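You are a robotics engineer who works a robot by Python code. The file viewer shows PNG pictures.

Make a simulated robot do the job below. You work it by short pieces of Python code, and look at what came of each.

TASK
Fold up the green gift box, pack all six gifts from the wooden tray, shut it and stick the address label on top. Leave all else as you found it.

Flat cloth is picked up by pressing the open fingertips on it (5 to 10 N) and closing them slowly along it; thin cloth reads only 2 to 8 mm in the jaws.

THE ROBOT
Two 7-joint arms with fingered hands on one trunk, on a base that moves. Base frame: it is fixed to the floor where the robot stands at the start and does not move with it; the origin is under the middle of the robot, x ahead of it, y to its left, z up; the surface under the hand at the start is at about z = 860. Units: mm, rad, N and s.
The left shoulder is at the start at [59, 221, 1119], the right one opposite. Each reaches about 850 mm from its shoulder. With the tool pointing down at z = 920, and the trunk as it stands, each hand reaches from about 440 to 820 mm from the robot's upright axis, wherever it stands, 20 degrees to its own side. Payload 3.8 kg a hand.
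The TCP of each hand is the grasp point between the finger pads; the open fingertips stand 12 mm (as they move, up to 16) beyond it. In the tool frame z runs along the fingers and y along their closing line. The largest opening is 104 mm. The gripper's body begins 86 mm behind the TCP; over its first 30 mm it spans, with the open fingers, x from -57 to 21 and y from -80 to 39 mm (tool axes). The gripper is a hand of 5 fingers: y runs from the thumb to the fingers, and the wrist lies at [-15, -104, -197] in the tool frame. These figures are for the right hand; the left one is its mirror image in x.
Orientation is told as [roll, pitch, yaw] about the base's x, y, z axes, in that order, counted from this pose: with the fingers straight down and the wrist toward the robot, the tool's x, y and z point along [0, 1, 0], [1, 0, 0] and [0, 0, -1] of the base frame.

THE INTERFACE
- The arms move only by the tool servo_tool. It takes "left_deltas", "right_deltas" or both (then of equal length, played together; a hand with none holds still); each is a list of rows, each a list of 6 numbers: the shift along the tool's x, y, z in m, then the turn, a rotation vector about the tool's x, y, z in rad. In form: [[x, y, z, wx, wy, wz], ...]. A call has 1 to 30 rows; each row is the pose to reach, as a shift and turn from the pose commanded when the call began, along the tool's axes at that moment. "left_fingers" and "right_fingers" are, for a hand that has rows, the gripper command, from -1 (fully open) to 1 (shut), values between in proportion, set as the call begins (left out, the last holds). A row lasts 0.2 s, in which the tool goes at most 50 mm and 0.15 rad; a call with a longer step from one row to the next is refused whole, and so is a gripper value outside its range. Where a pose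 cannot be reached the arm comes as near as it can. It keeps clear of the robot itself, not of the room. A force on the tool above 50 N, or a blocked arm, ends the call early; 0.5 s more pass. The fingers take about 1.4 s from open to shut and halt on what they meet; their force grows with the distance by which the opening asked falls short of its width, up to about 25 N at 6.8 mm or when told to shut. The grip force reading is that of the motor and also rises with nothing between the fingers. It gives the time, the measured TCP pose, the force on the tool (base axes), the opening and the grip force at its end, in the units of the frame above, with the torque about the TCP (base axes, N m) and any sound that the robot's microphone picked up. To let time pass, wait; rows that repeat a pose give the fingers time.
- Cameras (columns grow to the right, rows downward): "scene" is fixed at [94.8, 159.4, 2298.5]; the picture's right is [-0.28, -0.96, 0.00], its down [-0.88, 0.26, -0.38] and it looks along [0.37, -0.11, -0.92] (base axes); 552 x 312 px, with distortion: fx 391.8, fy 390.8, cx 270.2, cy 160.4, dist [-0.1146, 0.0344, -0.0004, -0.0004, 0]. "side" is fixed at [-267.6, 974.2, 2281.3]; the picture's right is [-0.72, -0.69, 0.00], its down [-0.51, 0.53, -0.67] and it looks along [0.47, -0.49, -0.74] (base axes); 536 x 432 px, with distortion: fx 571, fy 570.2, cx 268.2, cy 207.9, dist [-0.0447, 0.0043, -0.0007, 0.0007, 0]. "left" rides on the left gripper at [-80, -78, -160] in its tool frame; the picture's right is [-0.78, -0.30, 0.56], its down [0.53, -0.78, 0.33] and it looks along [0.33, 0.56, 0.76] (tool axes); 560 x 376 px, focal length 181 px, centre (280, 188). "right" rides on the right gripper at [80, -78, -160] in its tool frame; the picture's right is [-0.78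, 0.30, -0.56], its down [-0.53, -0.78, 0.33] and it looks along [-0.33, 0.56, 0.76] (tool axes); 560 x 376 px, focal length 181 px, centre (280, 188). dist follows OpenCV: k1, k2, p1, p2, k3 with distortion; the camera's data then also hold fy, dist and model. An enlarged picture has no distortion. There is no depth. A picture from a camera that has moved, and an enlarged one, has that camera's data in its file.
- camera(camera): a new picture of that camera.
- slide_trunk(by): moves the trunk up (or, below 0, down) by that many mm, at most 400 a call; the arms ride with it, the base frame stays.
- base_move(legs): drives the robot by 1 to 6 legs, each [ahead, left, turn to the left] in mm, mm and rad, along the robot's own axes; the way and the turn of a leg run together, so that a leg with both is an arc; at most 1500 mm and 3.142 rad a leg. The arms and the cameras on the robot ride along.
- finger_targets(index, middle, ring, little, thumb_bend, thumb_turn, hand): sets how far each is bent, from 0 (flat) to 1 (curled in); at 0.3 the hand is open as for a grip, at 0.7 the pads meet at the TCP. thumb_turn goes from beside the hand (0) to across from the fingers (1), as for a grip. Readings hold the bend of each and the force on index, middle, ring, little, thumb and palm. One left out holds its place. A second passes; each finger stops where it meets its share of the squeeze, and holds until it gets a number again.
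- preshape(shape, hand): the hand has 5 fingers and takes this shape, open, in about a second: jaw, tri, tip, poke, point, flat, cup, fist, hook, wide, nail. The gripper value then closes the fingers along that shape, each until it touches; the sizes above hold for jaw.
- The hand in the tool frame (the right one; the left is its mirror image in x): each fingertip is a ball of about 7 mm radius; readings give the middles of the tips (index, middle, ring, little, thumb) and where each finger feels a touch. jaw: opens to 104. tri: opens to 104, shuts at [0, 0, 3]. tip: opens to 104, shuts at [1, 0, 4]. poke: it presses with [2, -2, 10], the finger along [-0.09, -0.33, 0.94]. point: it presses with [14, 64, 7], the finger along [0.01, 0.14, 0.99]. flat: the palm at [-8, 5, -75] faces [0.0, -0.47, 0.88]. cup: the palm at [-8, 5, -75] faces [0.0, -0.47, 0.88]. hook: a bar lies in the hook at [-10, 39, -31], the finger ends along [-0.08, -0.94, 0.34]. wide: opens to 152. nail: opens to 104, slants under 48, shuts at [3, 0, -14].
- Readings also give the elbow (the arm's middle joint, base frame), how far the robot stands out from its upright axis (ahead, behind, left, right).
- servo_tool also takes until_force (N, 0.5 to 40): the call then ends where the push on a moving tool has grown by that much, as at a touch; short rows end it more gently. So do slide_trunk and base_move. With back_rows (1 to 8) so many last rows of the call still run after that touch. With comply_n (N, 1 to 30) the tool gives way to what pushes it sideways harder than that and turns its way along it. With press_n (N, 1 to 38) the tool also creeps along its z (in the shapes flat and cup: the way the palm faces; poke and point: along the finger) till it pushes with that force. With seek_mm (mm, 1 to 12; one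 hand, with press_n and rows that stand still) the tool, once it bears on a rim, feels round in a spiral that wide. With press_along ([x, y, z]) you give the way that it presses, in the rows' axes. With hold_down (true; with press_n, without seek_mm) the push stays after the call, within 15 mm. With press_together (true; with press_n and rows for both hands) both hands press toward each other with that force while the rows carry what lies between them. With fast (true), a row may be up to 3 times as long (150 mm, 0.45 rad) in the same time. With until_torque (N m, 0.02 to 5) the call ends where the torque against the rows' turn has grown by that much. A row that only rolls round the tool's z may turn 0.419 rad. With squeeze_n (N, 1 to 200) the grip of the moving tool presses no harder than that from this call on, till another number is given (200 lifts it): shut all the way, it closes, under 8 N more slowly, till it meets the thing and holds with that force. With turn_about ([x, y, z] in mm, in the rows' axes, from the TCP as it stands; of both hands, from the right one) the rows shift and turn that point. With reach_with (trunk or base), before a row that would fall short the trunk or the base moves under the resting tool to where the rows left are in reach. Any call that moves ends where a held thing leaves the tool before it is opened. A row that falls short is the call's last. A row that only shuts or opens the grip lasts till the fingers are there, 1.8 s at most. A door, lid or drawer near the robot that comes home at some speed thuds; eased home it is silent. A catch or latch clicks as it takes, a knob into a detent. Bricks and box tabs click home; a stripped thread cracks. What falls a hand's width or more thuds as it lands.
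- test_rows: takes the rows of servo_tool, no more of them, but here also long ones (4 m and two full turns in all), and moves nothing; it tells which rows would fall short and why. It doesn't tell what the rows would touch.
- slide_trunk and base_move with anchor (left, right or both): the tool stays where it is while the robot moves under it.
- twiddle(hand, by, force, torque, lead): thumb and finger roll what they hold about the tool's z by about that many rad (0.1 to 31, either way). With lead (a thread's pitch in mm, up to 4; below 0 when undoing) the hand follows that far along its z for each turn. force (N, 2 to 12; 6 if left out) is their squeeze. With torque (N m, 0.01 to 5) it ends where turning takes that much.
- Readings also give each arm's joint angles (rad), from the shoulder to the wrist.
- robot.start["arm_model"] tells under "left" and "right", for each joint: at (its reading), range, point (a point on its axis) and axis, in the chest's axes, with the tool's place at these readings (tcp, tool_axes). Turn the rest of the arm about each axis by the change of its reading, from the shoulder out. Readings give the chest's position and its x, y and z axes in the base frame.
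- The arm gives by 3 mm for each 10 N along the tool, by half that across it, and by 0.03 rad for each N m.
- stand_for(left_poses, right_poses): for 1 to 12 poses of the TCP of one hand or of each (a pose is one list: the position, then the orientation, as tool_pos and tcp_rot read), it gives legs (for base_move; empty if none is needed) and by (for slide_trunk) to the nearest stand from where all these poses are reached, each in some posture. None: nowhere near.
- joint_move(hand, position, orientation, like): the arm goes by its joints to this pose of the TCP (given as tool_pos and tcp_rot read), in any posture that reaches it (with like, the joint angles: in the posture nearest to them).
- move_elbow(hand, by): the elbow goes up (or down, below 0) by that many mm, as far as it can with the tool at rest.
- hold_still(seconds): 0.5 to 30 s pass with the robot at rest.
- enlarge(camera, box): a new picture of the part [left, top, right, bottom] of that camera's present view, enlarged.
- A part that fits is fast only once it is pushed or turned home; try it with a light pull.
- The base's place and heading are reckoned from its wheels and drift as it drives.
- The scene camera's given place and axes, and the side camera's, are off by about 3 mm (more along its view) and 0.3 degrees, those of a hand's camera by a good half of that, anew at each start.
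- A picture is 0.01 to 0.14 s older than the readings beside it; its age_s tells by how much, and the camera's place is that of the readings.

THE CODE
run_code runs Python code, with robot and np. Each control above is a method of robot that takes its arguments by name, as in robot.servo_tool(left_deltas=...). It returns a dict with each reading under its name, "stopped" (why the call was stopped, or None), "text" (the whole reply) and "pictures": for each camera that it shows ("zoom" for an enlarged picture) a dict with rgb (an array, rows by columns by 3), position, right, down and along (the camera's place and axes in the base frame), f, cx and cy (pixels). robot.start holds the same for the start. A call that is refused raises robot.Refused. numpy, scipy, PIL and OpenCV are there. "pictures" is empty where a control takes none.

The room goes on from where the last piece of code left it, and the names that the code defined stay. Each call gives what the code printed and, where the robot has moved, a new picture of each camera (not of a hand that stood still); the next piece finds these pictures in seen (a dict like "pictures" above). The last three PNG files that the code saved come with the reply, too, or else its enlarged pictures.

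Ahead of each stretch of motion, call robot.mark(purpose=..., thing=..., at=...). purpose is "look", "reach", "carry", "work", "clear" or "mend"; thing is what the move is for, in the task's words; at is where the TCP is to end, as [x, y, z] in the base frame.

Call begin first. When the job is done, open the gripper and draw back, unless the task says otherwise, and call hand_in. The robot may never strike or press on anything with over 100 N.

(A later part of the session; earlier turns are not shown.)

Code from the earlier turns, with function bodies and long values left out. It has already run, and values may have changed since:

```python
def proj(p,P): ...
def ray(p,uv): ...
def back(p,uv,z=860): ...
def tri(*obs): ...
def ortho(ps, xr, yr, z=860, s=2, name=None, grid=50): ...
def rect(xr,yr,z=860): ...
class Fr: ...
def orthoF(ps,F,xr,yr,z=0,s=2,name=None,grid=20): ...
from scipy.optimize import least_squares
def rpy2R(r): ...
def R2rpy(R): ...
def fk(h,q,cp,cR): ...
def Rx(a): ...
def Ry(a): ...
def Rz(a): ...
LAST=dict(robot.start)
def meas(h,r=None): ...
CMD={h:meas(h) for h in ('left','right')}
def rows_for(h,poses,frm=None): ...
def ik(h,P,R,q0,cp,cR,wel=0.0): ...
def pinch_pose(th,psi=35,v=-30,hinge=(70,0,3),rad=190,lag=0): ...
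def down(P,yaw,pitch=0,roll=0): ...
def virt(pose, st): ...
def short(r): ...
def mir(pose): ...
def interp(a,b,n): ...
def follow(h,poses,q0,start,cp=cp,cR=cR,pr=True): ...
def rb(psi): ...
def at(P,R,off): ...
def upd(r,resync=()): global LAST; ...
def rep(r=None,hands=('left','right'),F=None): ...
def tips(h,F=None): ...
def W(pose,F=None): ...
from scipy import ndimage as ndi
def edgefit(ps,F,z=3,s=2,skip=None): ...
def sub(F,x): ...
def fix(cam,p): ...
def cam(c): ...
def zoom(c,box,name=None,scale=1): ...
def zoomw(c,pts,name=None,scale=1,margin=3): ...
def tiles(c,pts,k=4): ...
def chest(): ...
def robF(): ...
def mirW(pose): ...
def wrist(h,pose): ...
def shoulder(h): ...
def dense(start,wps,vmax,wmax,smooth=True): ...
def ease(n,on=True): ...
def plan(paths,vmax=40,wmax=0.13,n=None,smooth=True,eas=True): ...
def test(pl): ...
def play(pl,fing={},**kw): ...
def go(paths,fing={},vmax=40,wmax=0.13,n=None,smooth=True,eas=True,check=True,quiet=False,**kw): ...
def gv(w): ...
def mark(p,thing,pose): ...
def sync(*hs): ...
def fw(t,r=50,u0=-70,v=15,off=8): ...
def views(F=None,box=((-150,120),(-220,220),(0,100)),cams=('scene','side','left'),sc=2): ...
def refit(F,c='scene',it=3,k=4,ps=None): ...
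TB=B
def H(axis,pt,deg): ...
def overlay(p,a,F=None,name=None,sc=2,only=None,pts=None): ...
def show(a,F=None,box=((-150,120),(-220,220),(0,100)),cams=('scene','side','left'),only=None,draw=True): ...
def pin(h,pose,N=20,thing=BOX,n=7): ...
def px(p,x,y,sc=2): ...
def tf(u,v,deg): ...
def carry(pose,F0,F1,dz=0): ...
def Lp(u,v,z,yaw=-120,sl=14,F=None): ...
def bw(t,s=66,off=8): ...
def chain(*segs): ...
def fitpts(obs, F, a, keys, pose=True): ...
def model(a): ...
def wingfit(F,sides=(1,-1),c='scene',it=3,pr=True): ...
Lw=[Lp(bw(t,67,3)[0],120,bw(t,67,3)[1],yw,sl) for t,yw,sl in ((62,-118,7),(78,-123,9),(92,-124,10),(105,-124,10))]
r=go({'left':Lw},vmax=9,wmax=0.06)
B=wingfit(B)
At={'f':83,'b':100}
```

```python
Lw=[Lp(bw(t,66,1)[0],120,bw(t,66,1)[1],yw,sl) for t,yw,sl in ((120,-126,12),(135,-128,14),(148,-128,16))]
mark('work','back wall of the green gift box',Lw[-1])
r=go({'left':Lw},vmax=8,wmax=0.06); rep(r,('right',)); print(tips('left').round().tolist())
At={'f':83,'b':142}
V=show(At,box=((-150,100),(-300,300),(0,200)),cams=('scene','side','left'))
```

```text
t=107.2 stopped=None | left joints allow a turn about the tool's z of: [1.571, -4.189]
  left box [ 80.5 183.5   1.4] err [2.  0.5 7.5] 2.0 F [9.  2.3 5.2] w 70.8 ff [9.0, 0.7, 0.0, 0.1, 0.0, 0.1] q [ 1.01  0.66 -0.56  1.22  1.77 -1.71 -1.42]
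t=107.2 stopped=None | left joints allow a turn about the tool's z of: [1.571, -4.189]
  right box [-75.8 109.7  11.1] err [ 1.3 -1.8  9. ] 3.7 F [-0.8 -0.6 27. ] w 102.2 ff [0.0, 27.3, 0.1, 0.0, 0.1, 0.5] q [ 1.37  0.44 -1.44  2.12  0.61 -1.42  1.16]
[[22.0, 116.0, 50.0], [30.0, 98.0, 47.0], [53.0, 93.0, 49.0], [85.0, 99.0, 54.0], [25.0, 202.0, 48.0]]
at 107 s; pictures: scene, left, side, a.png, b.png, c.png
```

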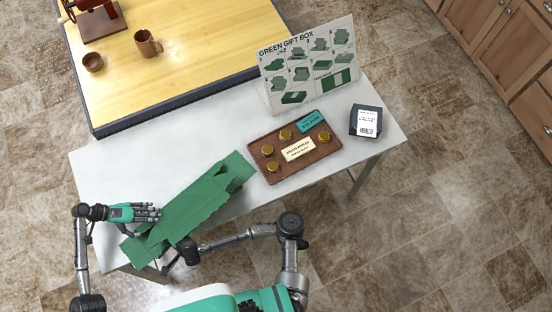

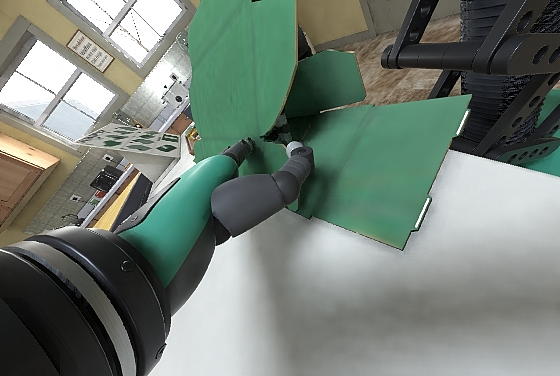

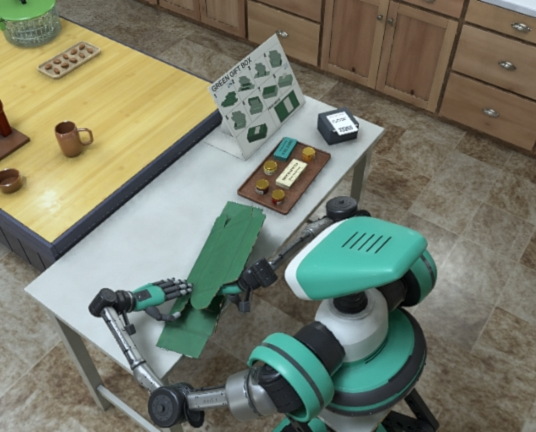

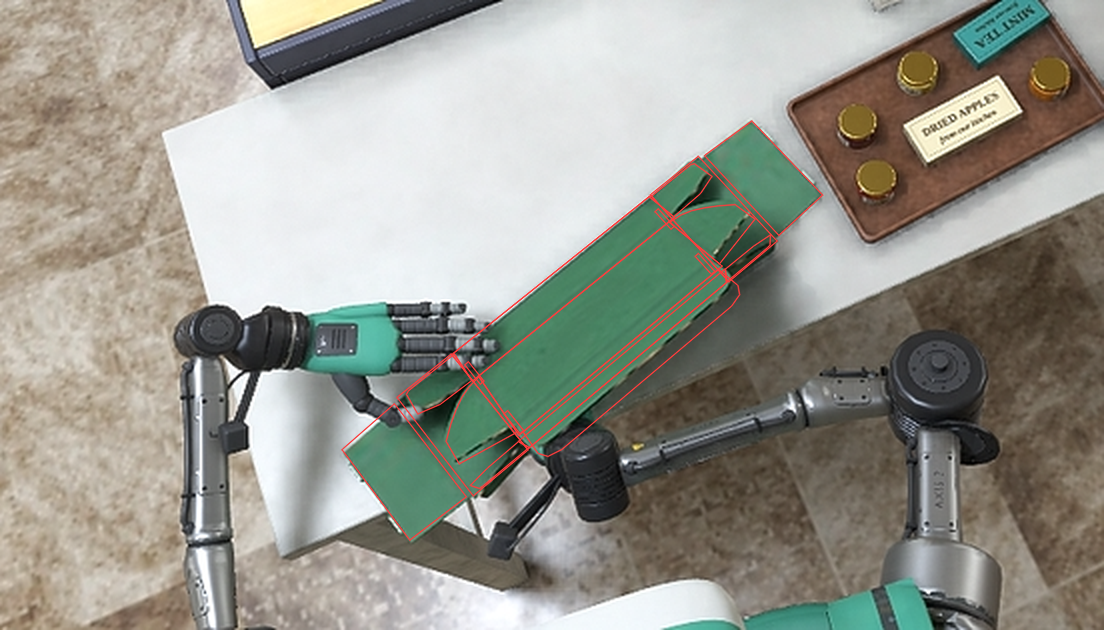

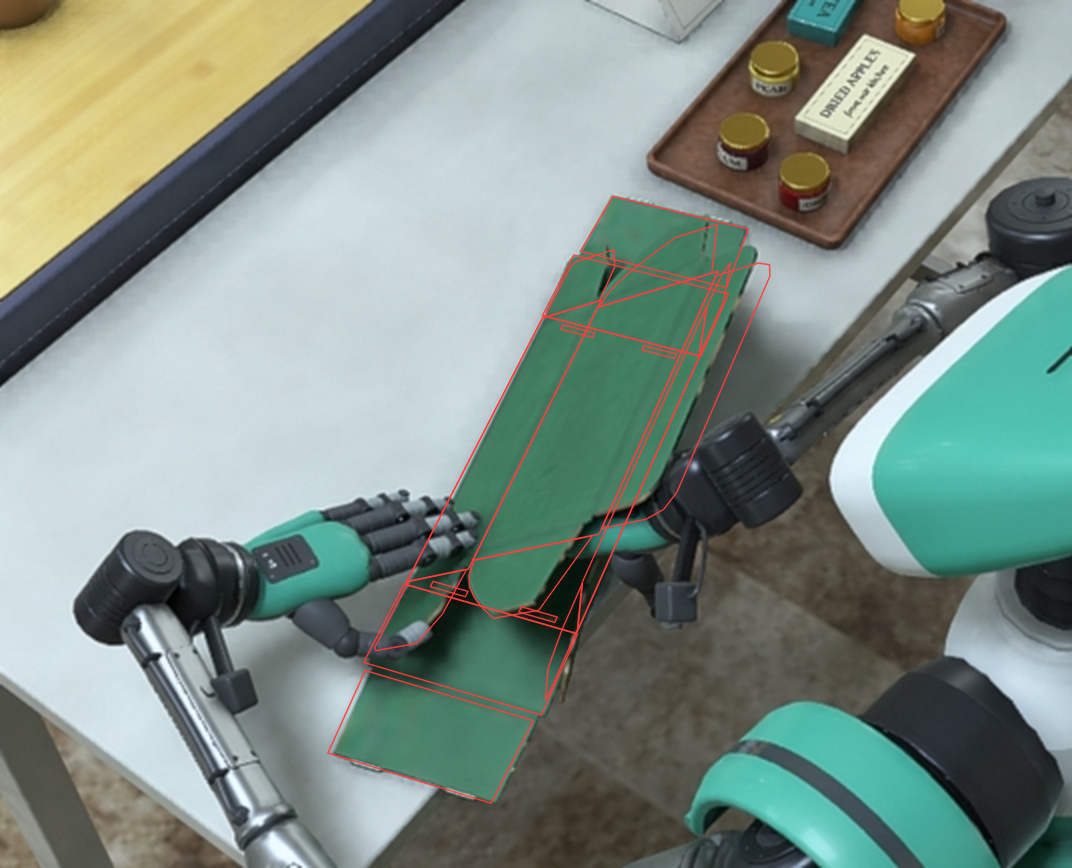

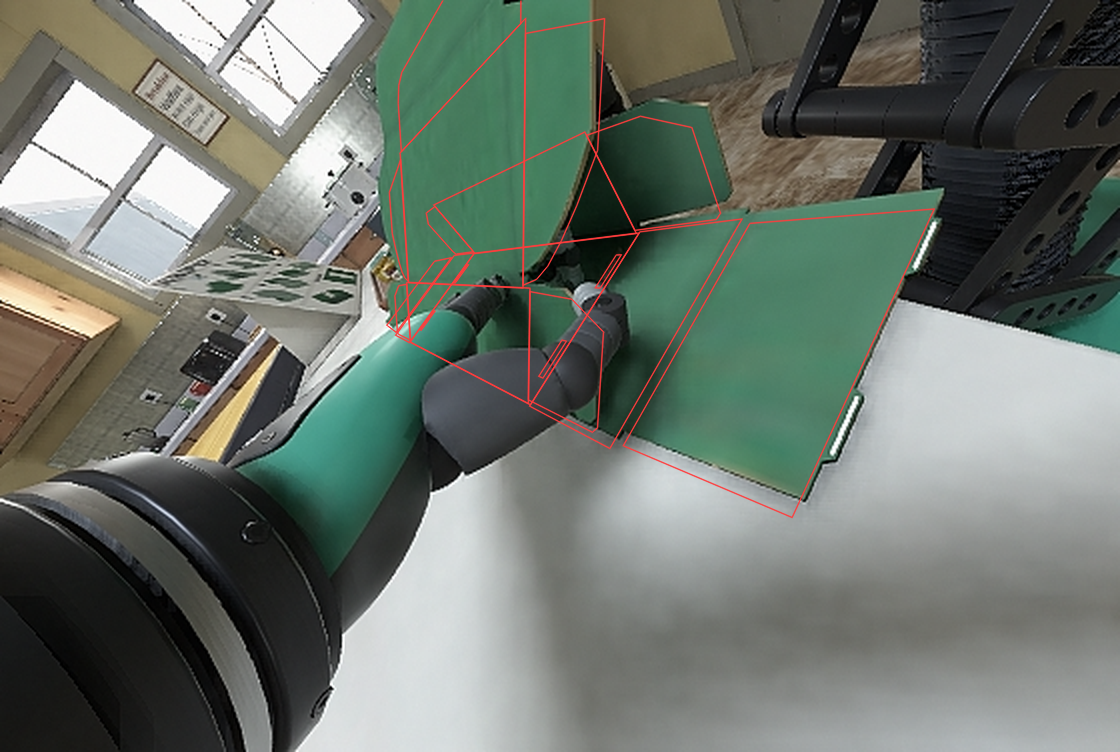

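```python
Lw=[Lp(bw(t,66,8)[0],121,bw(t,66,8)[1],yw,sl) for t,yw,sl in ((125,-126,14),(100,-122,12),(78,-118,10),(62,-114,10))]
mark('clear','back wall of the green gift box',Lw[-1])
r=go({'left':Lw},vmax=18,wmax=0.08); rep(r,('right',)); print(tips('left').round().tolist())
B=wingfit(B); B2=B
At={'f':83,'b':76}
V=show(At,box=((-100,160),(-300,300),(0,260)),cams=('scene','side','left'))
```

```text
t=109.8 stopped=None | left joints allow a turn about the tool's z of: [0.349, -4.189]
  left box [152.2 194.5   4.2] err [-0.6  1.7  0.7] 0.5 F [ 0.3  0.4 -0.3] w 61.7 ff [0.1, 0.0, 0.0, 0.1, 0.1, 0.0] q [ 1.13  0.6  -0.52  0.88  1.74 -1.66 -1.48]
t=109.8 stopped=None | left joints allow a turn about the tool's z of: [0.349, -4.189]
  right box [-76.  111.4  11.3] err [ 1.1 -0.1  9.2] 3.8 F [-1.6 -0.  25.9] w 102.4 ff [0.0, 26.8, 0.1, 0.0, 0.0, 0.0] q [ 1.37  0.44 -1.44  2.12  0.61 -1.42  1.16]
[[107.0, 122.0, 58.0], [123.0, 103.0, 57.0], [147.0, 103.0, 58.0], [177.0, 117.0, 61.0], [99.0, 199.0, 55.0]]
wingfit [ 4.  -1.4  0. ] 18.5 127 0.25
at 110 s; pictures: scene, left, side, a.png, b.png, c.png
```

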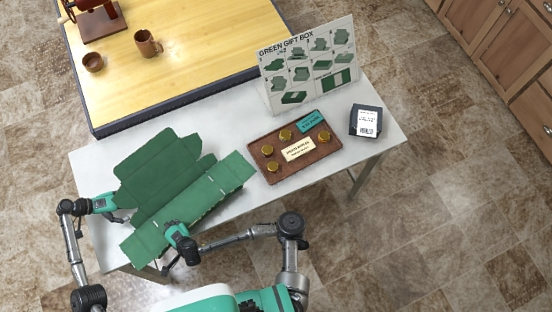

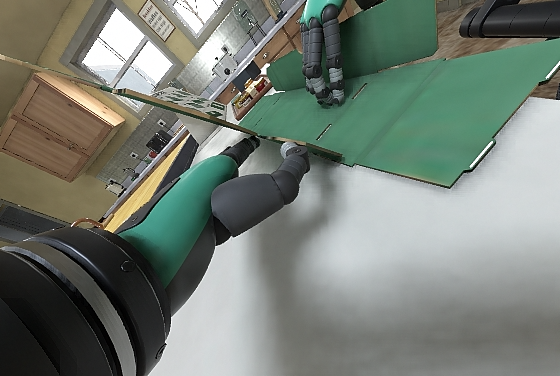

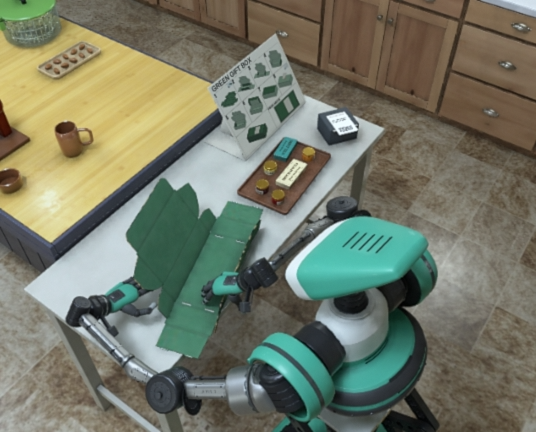

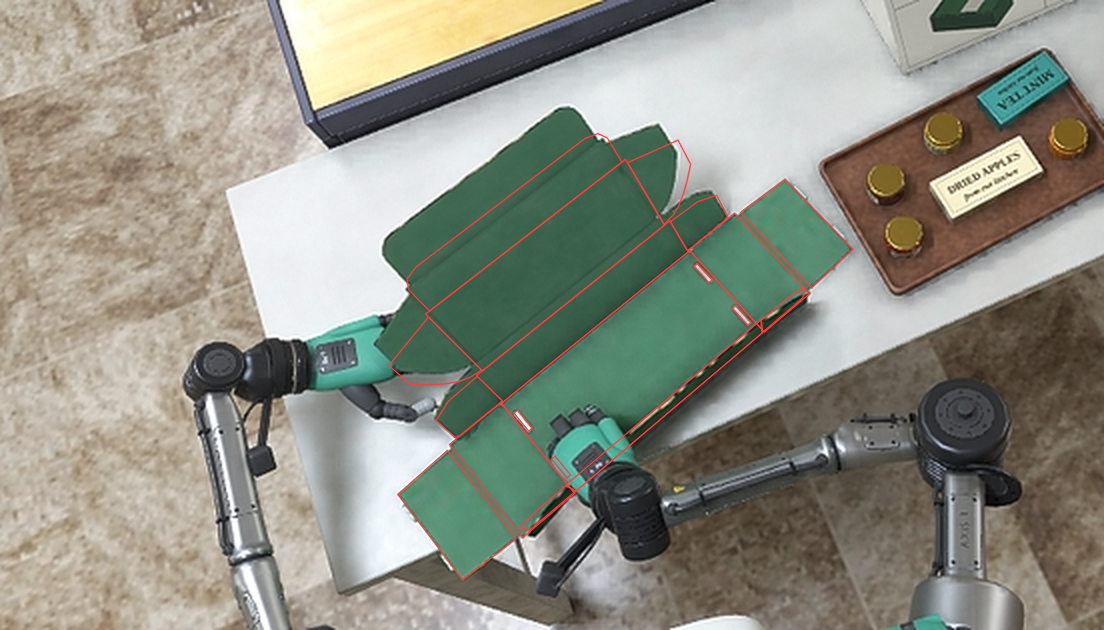

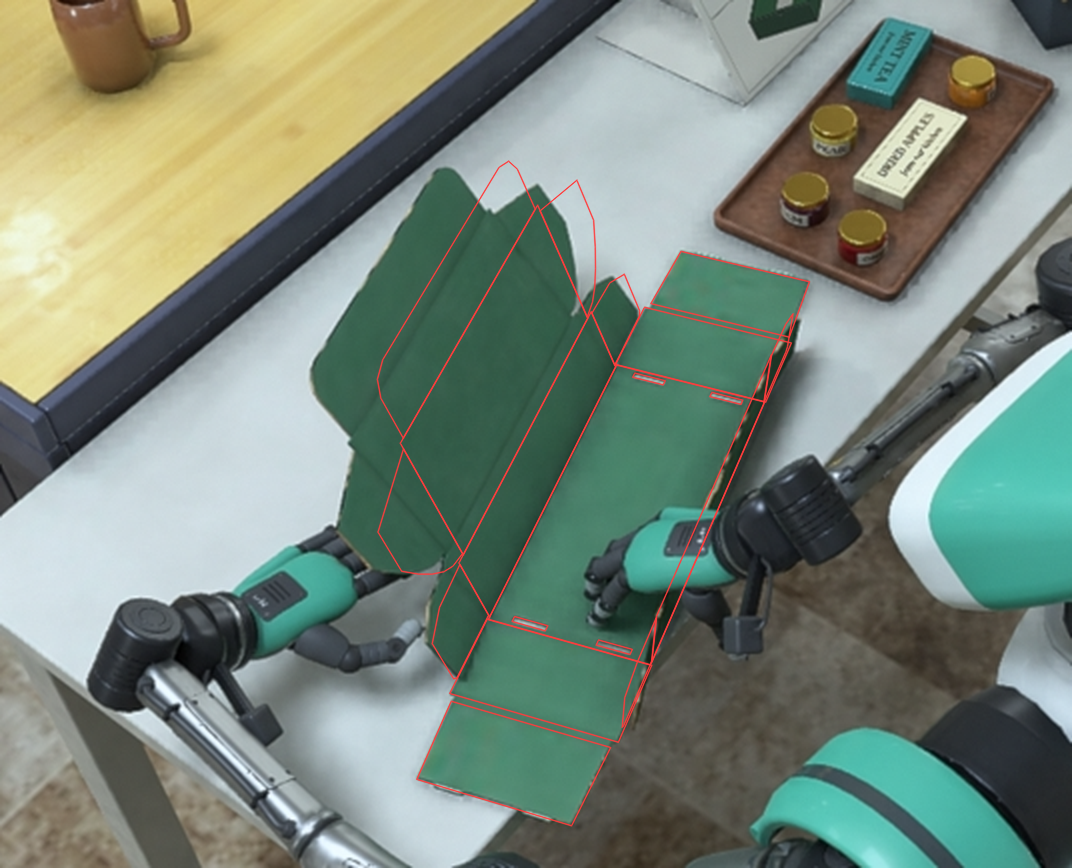

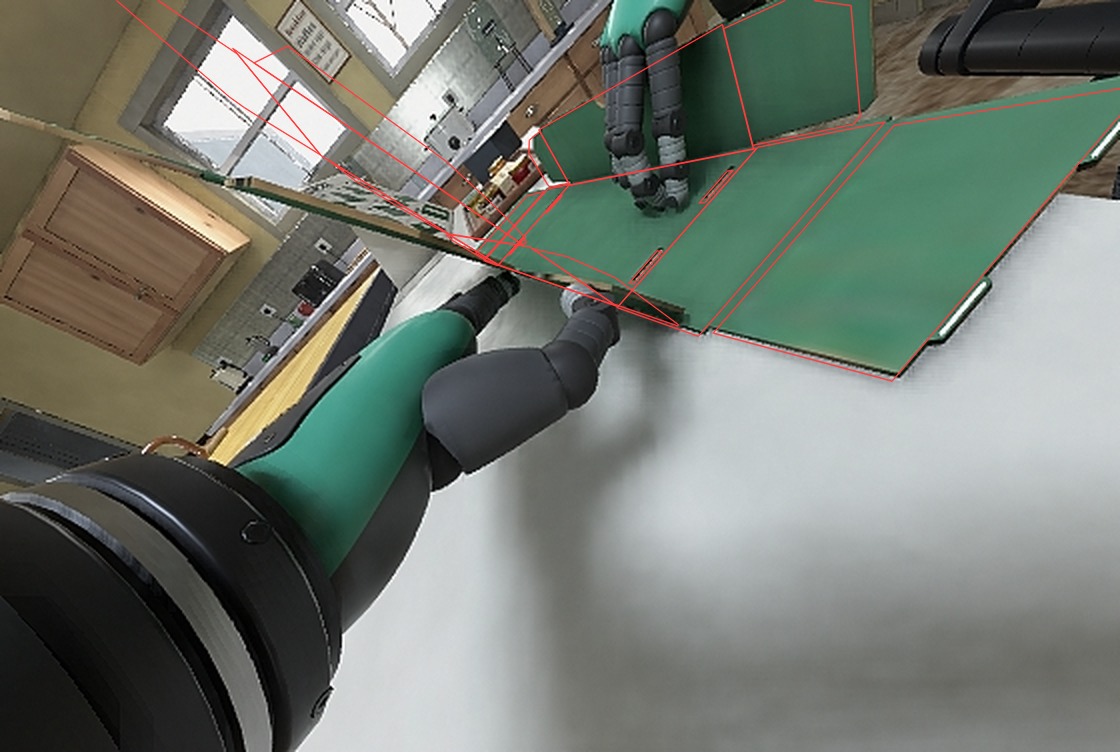

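```python
TH=np.array([-55.0,33.3,-42.2])
def Lt(u,v,z,yaw=-90,sl=10,F=None): return W(at((u,v,z),down((0,0,0),yaw,28-sl)[1],TH),F or B)
P,R=CMD['right']; R0_=W(down((0,0,0),0))[1]
Rw=[(P+[0,0,22],R0_),W(down((-78,-10,25),0)),W(down((-78,-10,19),0))]
Lw=[Lt(104,192,42,-102),Lt(98,188,30,-90)]
mark('reach','left back ear of the green gift box',Lw[-1])
r=go({'left':Lw,'right':Rw},vmax=22,wmax=0.07)
r=pin('right',W(down((-78,-10,13),0)),N=19,n=4)
B=wingfit(B); B2=B; print(tips('left').round().tolist())
At={'f':83,'b':67,'lid':-4}
V=show(At,box=((-100,160),(-20,300),(0,160)),cams=('scene','side','left'))
```

```text
t=112.2 stopped=None | left joints allow a turn about the tool's z of: [1.92, -3.84] | right joints allow a turn about the tool's z of: [2.094, -3.665]
  left box [154.4 207.4 -21.2] err [ 1.4  0.8 -0.8] 0.2 F [ 0.   0.3 -0.1] w 62.5 ff [0.0, 0.0, 0.0, 0.1, 0.1, 0.0] q [ 0.78  0.81 -0.42  1.34  1.73 -1.22 -1.1 ]
  right box [-80.7 -10.7  13.3] err [-2.7 -0.7 -5.7] 0.5 F [-1.5  0.5  7. ] w 101.8 ff [0.0, 5.9, 0.0, 0.0, 0.0, 0.0] q [ 1.36  0.79 -1.34  2.15  0.82 -1.26  0.91]
t=114.0 stopped=None | right joints allow a turn about the tool's z of: [2.094, -3.665]
  right box [-81.5 -11.3  11.1] err [-0.3  0.   6.1] 2.4 F [-6.8 -1.1 20.2] w 101.8 ff [0.1, 19.8, 0.1, 0.1, 0.0, 0.0] q [ 1.34  0.8  -1.34  2.17  0.76 -1.23  0.93]
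[[-24.0, -5.1, 10.4], [-22.5, -21.7, 9.2], [-22.0, -37.1, 14.6], [-25.1, -53.4, 33.9], [-141.7, -11.2, 6.6]]
wingfit [ 4.1 -1.4  0. ] 18.49 127 0.25
[[142.0, 122.0, 35.0], [164.0, 111.0, 33.0], [186.0, 122.0, 34.0], [208.0, 147.0, 37.0], [101.0, 188.0, 31.0]]
at 114 s; pictures: scene, right, left, side, a.png, b.png, c.png
```

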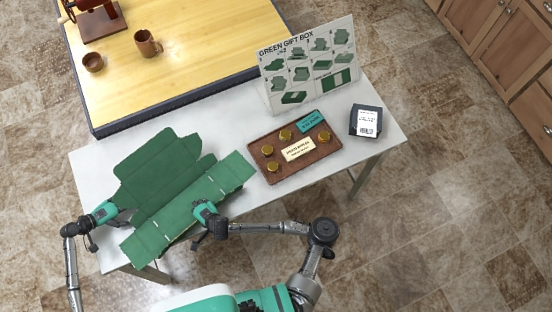

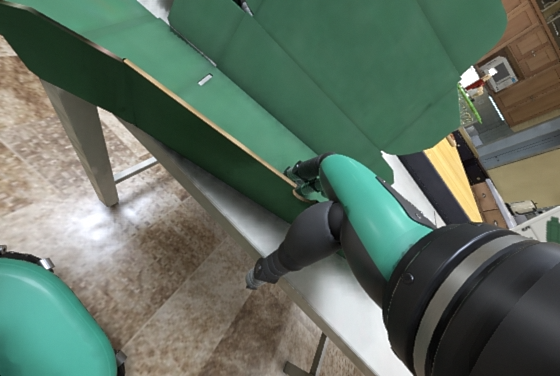

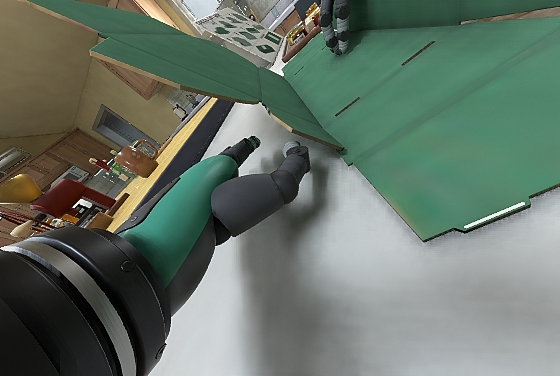

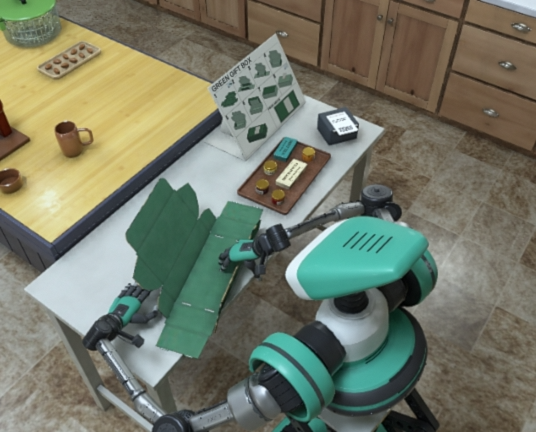

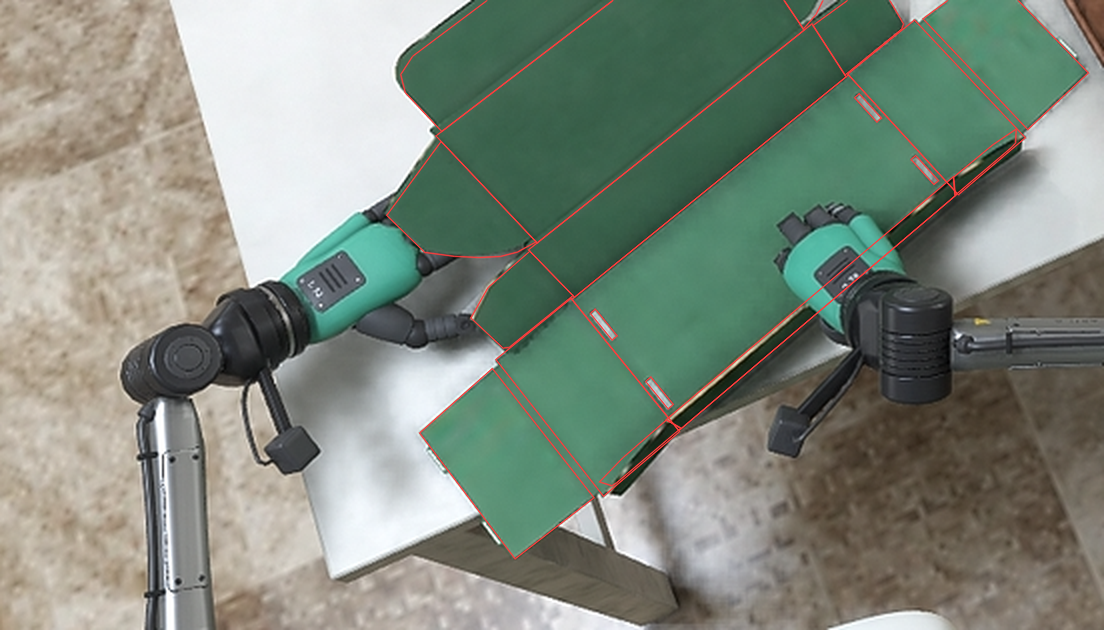

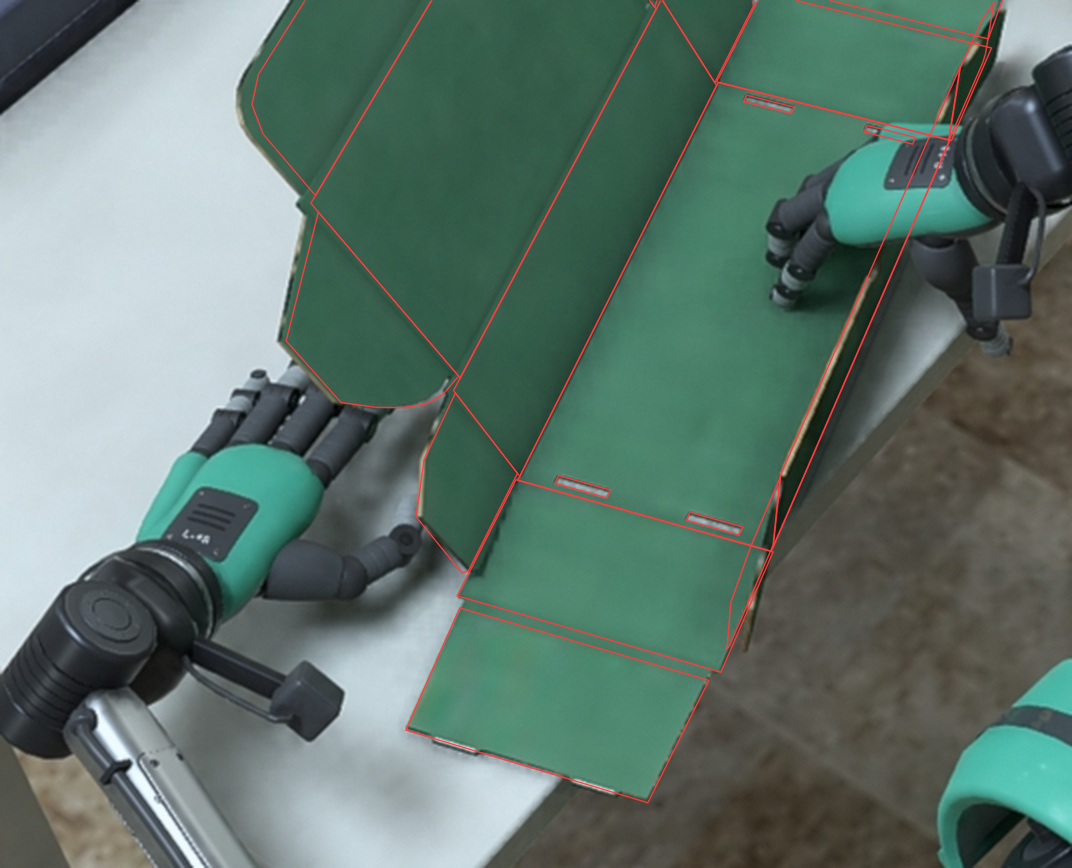

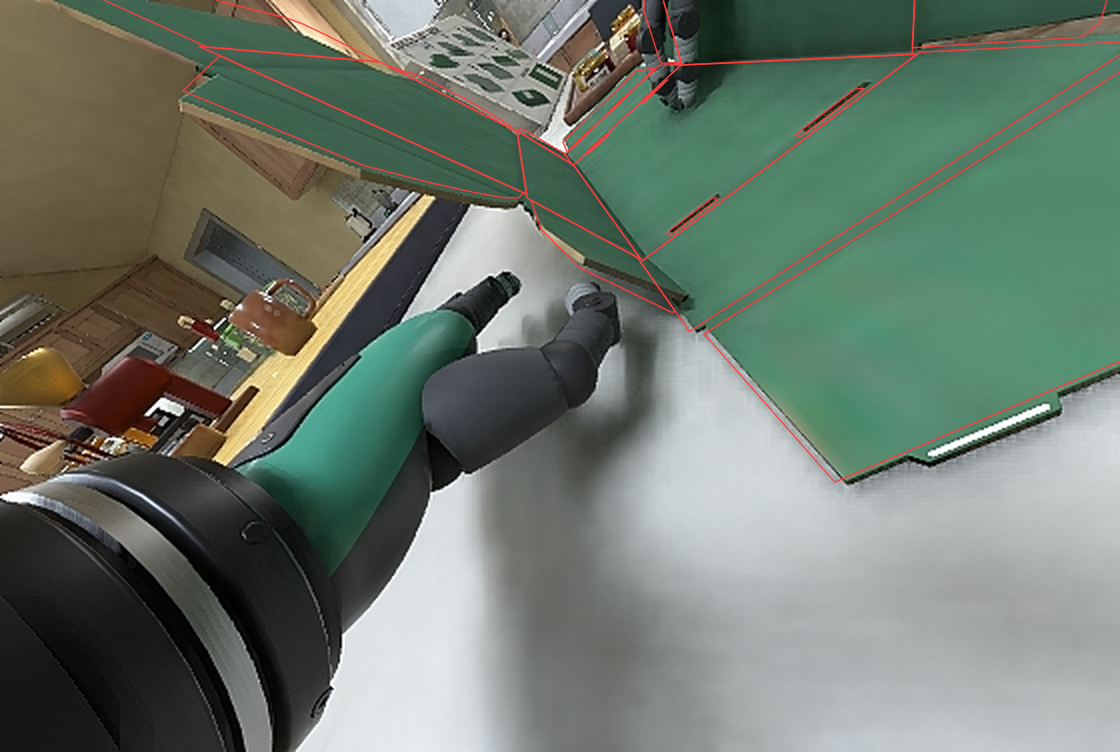

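```python
Lw=[Lt(u,v,31) for u,v in ((78,189),(58,181),(45,167),(40,148),(40,122),(42,104))]
mark('work','left back ear of the green gift box',Lw[-1])
r=go({'left':Lw},vmax=11,wmax=0.06); rep(r,('right',)); print(tips('left').round().tolist())
At={'f':85,'b':82,'lid':-2,'ebL':142}
V=show(At,box=((-100,160),(-20,300),(0,160)),cams=('scene','right','left'))
```

```text
t=117.2 stopped=None | left joints allow a turn about the tool's z of: [2.269, -2.443]
  left box [ 95.9 123.1 -17.6] err [-1.1  0.4  1.8] 0.4 F [ 1.4  1.  -0.3] w 70.8 ff [0.1, 0.0, 0.0, 0.1, 1.0, 1.5] q [ 0.76  0.75 -0.52  1.57  1.59 -1.07 -0.85]
t=117.2 stopped=None | left joints allow a turn about the tool's z of: [2.269, -2.443]
  right box [-81.4 -11.   11.5] err [-0.1  0.3  6.5] 2.2 F [-7.1 -0.5 18.4] w 101.9 ff [0.0, 18.5, 0.0, 0.0, 0.0, 0.0] q [ 1.34  0.8  -1.34  2.17  0.78 -1.24  0.92]
[[83.0, 38.0, 38.0], [107.0, 28.0, 35.0], [129.0, 38.0, 36.0], [151.0, 63.0, 39.0], [39.0, 112.0, 36.0]]
at 118 s; pictures: scene, left, side, a.png, b.png, c.png
```

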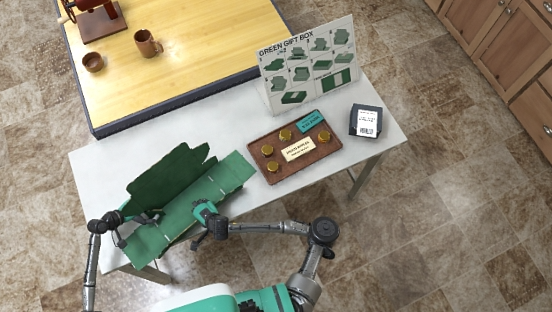

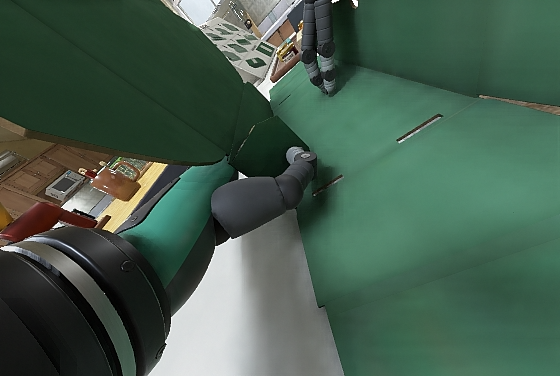

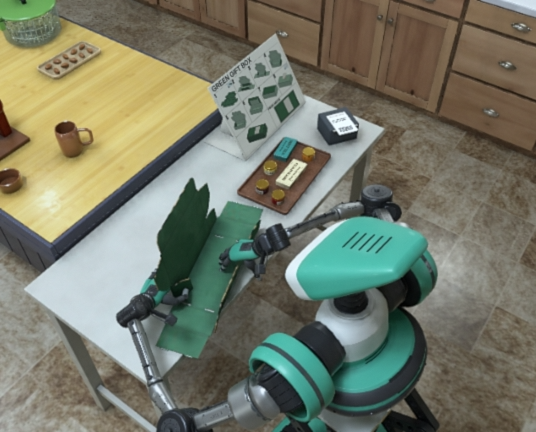

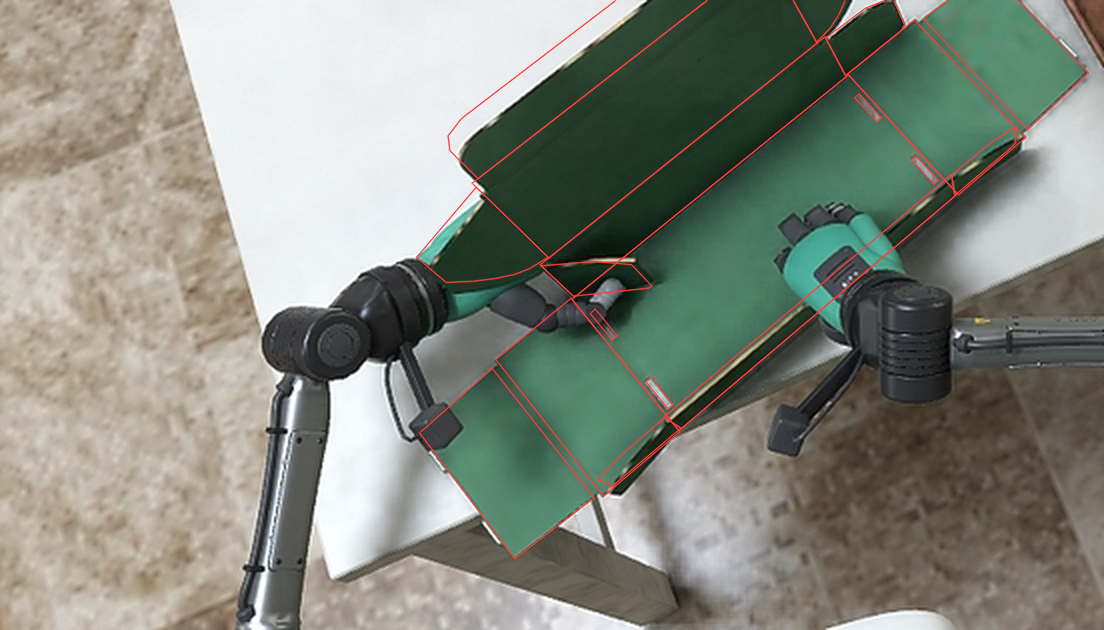

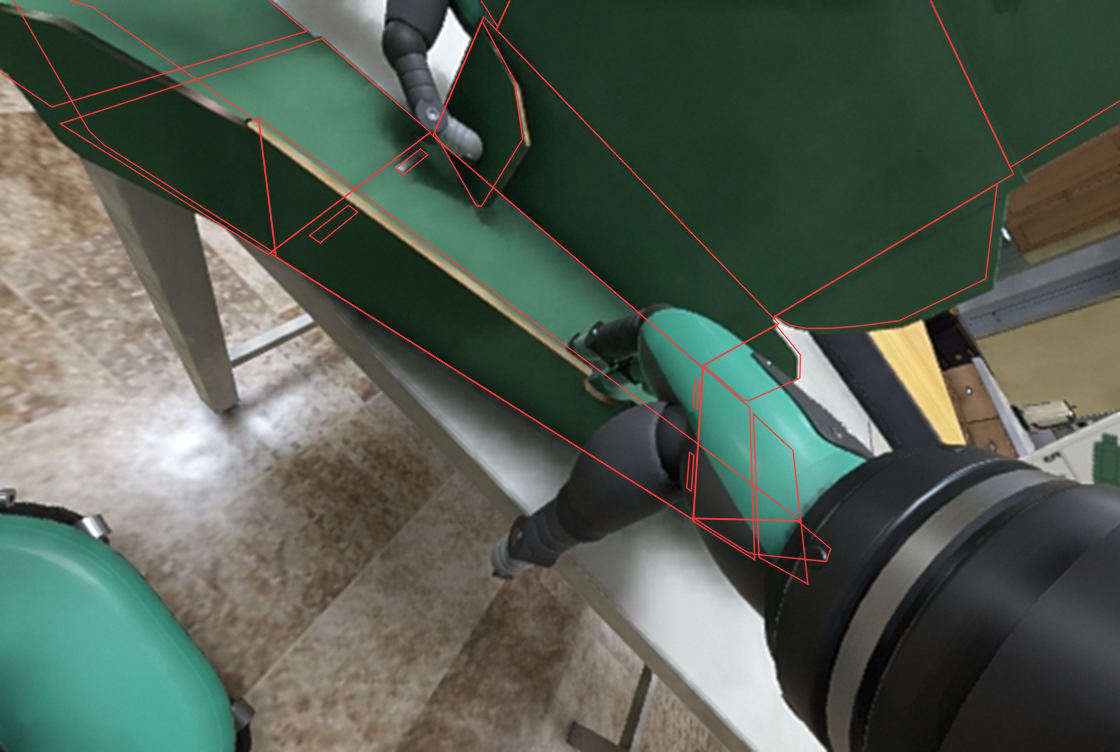

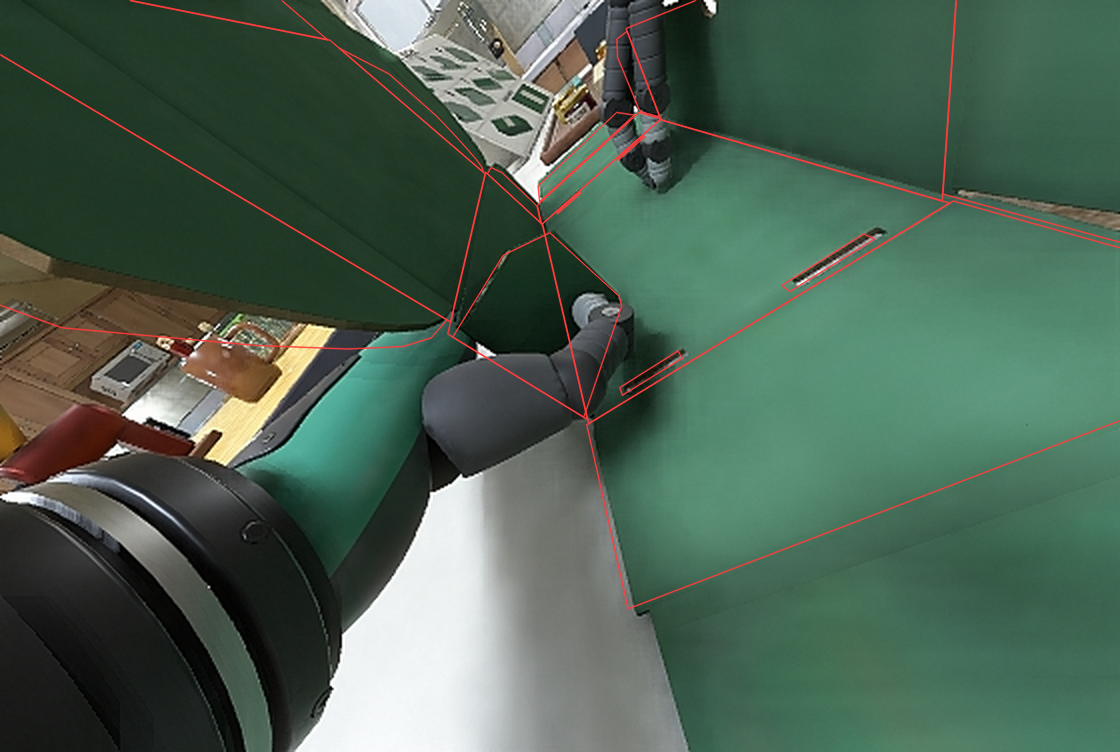

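```python
Lw=[Lt(45,87,31)]
mark('work','left back ear of the green gift box',Lw[-1])
r=go({'left':Lw},vmax=8,wmax=0.06); print(tips('left').round().tolist())
V1=zoomw('right',B.w(rect((0,90),(60,160),0)+rect((0,90),(60,160),75)),'c.png',1)
Lw=[Lt(44,150,31),Lt(46,200,31),Lt(46,285,33)]
mark('clear','left back ear of the green gift box',Lw[-1])
r=go({'left':Lw},vmax=30,wmax=0.06); rep(r,('right',))
At={'f':84,'b':67,'lid':-4,'ebL':85}
V=show(At,box=((-100,160),(-20,300),(0,160)),cams=('scene','left'))
```

```text
t=118.7 stopped=None | left joints allow a turn about the tool's z of: [2.269, -2.443]
  left box [101.2 104.6 -18.2] err [ 1.2 -1.1  1.2] 0.3 F [ 1.1  1.  -0.3] w 67.7 ff [0.1, 0.1, 0.1, 0.1, 1.2, 1.0] q [ 0.8   0.7  -0.55  1.52  1.56 -1.07 -0.84]
[[89.0, 19.0, 37.0], [112.0, 9.0, 34.0], [134.0, 19.0, 36.0], [156.0, 44.0, 38.0], [49.0, 91.0, 35.0]]
t=120.0 stopped=stopped in row 4 (left hand): the held thing left the tool; the commanded pose is now the measured one | left joints allow a turn about the tool's z of: [2.269, -2.443] | stopped in row 4 (left hand): the held thing left the tool; the commanded pose is now the measured one
  left box [ 99.4 163.  -19.2] err [0. 0. 0.] 0.0 F [ 2.5  0.  -0.6] w 66.8 ff [1.2, 0.1, 0.0, 0.1, 0.1, 0.0] q [ 0.69  0.84 -0.46  1.6   1.68 -1.08 -0.92]
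t=120.0 stopped=stopped in row 4 (left hand): the held thing left the tool; the commanded pose is now the measured one | left joints allow a turn about the tool's z of: [2.269, -2.443] | stopped in row 4 (left hand): the held thing left the tool; the commanded pose is now the measured one
  right box [-81.8 -11.6  11.1] err [-0.4 -0.3  6.1] 2.2 F [-6.3 -0.2 17.5] w 101.8 ff [0.0, 17.9, 0.1, 0.0, 0.0, 0.1] q [ 1.34  0.8  -1.34  2.17  0.77 -1.24  0.92]
at 120 s; pictures: scene, left, side, c.png, a.png, b.png
```

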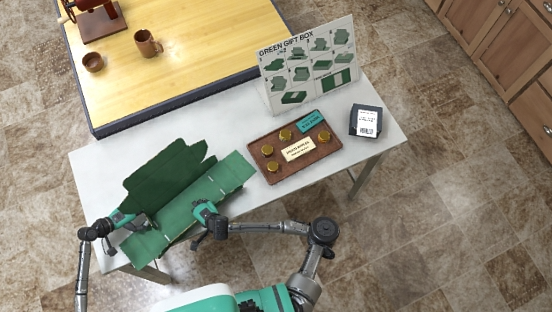

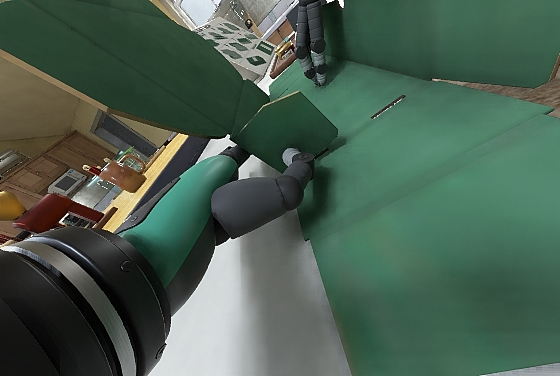

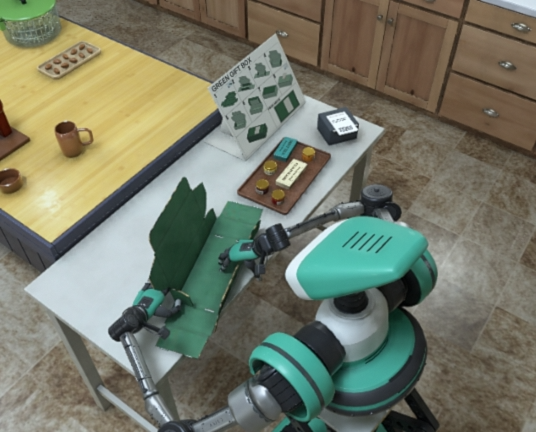

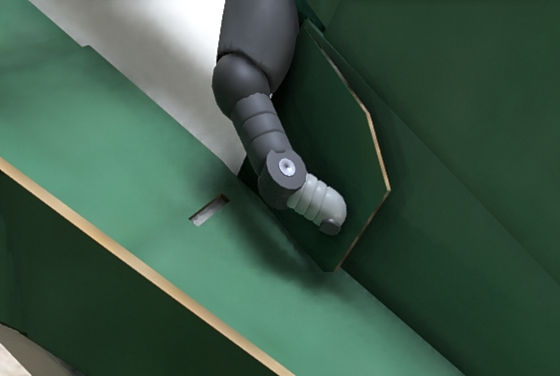

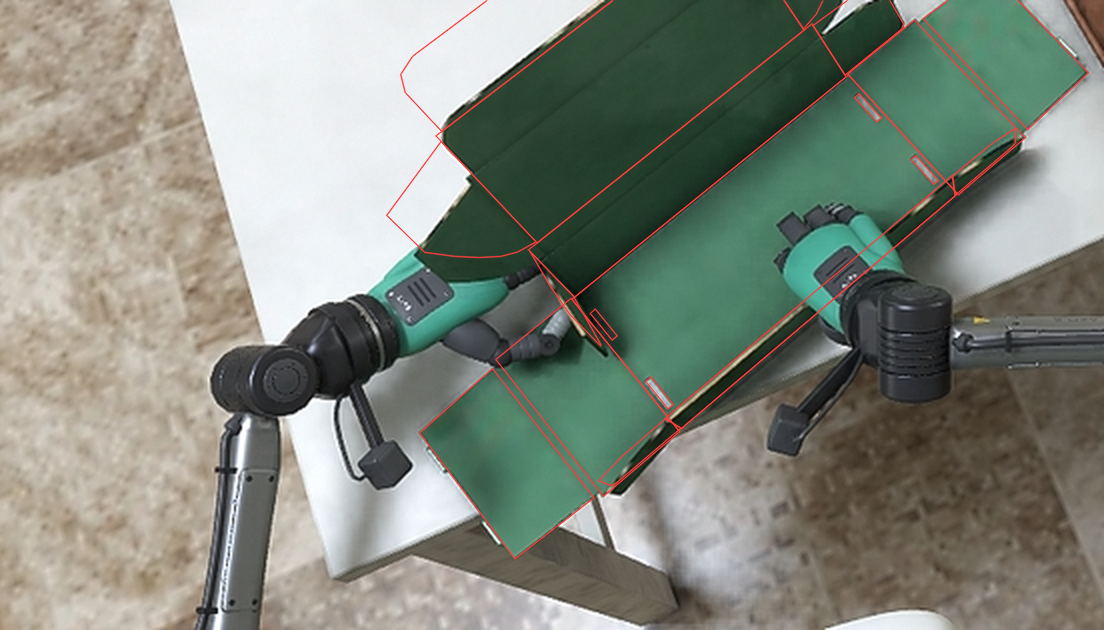

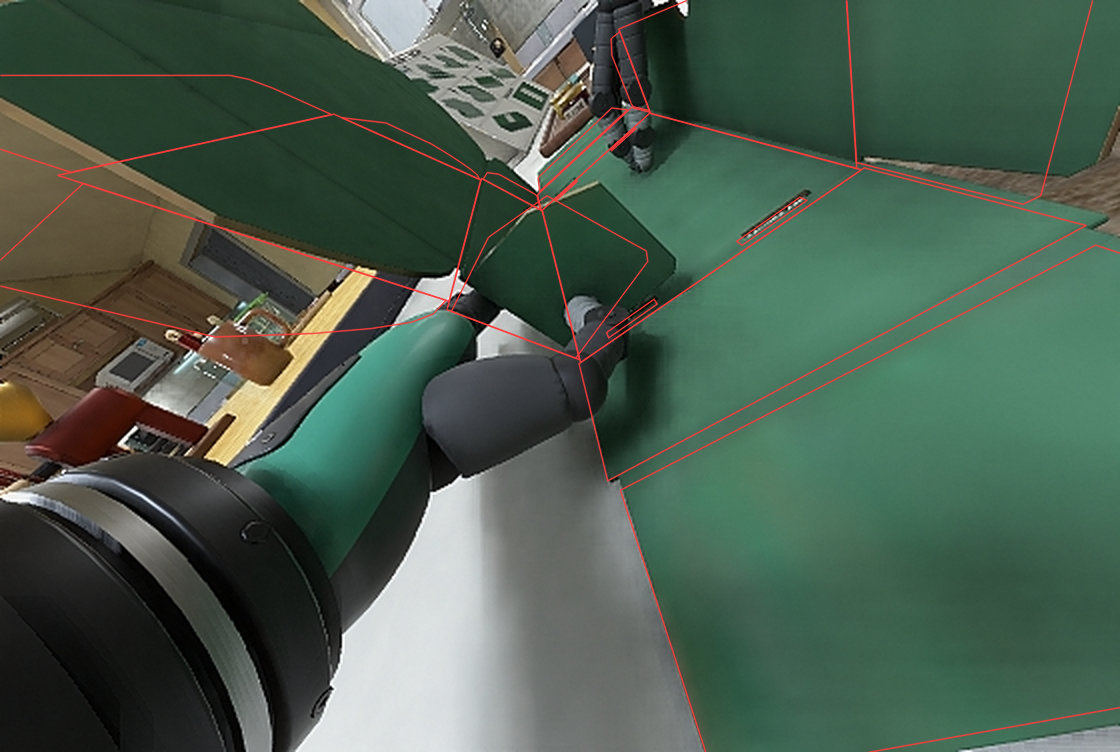

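```python
sync('left')
Lw=[Lt(48,235,36),Lp(-10,240,55,-88,12)]
mark('clear','left back ear of the green gift box',Lw[-1])
r=go({'left':Lw},vmax=35,wmax=0.06)
def leg_to(x,y,a):
    x0,y0,a0=LAST['robot x, y, heading']; da=a-a0; d=np.array([x-x0,y-y0]); m=a0+da/2
    k=1 if abs(da)<1e-3 else (da/2)/np.sin(da/2)
    return [float(k*(np.cos(m)*d[0]+np.sin(m)*d[1])),float(k*(-np.sin(m)*d[0]+np.cos(m)*d[1])),float(da)]
At={'f':84,'b':67,'lid':-4,'ebL':85}
V=show(At,box=((-100,160),(-20,300),(0,160)),cams=('scene','left','right'))
tg=B.w([-520,60,0]); print(leg_to(tg[0],tg[1],B.a))
```

```text
t=122.2 stopped=None | left joints allow a turn about the tool's z of: [2.618, -1.222]
  left box [ -0.9 325.9   5.8] err [ 0.5 -0.1  1.6] 0.4 F [ 0.   0.5 -1.2] w 66.5 ff [0.0, 0.0, 0.0, 0.1, 0.1, 0.0] q [-0.42  1.07  0.55  2.08  1.92 -1.11 -1.02]
[4.018896427046872, -175.68350140073804, 0.45594505687089887]
at 122 s; pictures: scene, left, side, a.png, b.png, c.png
```

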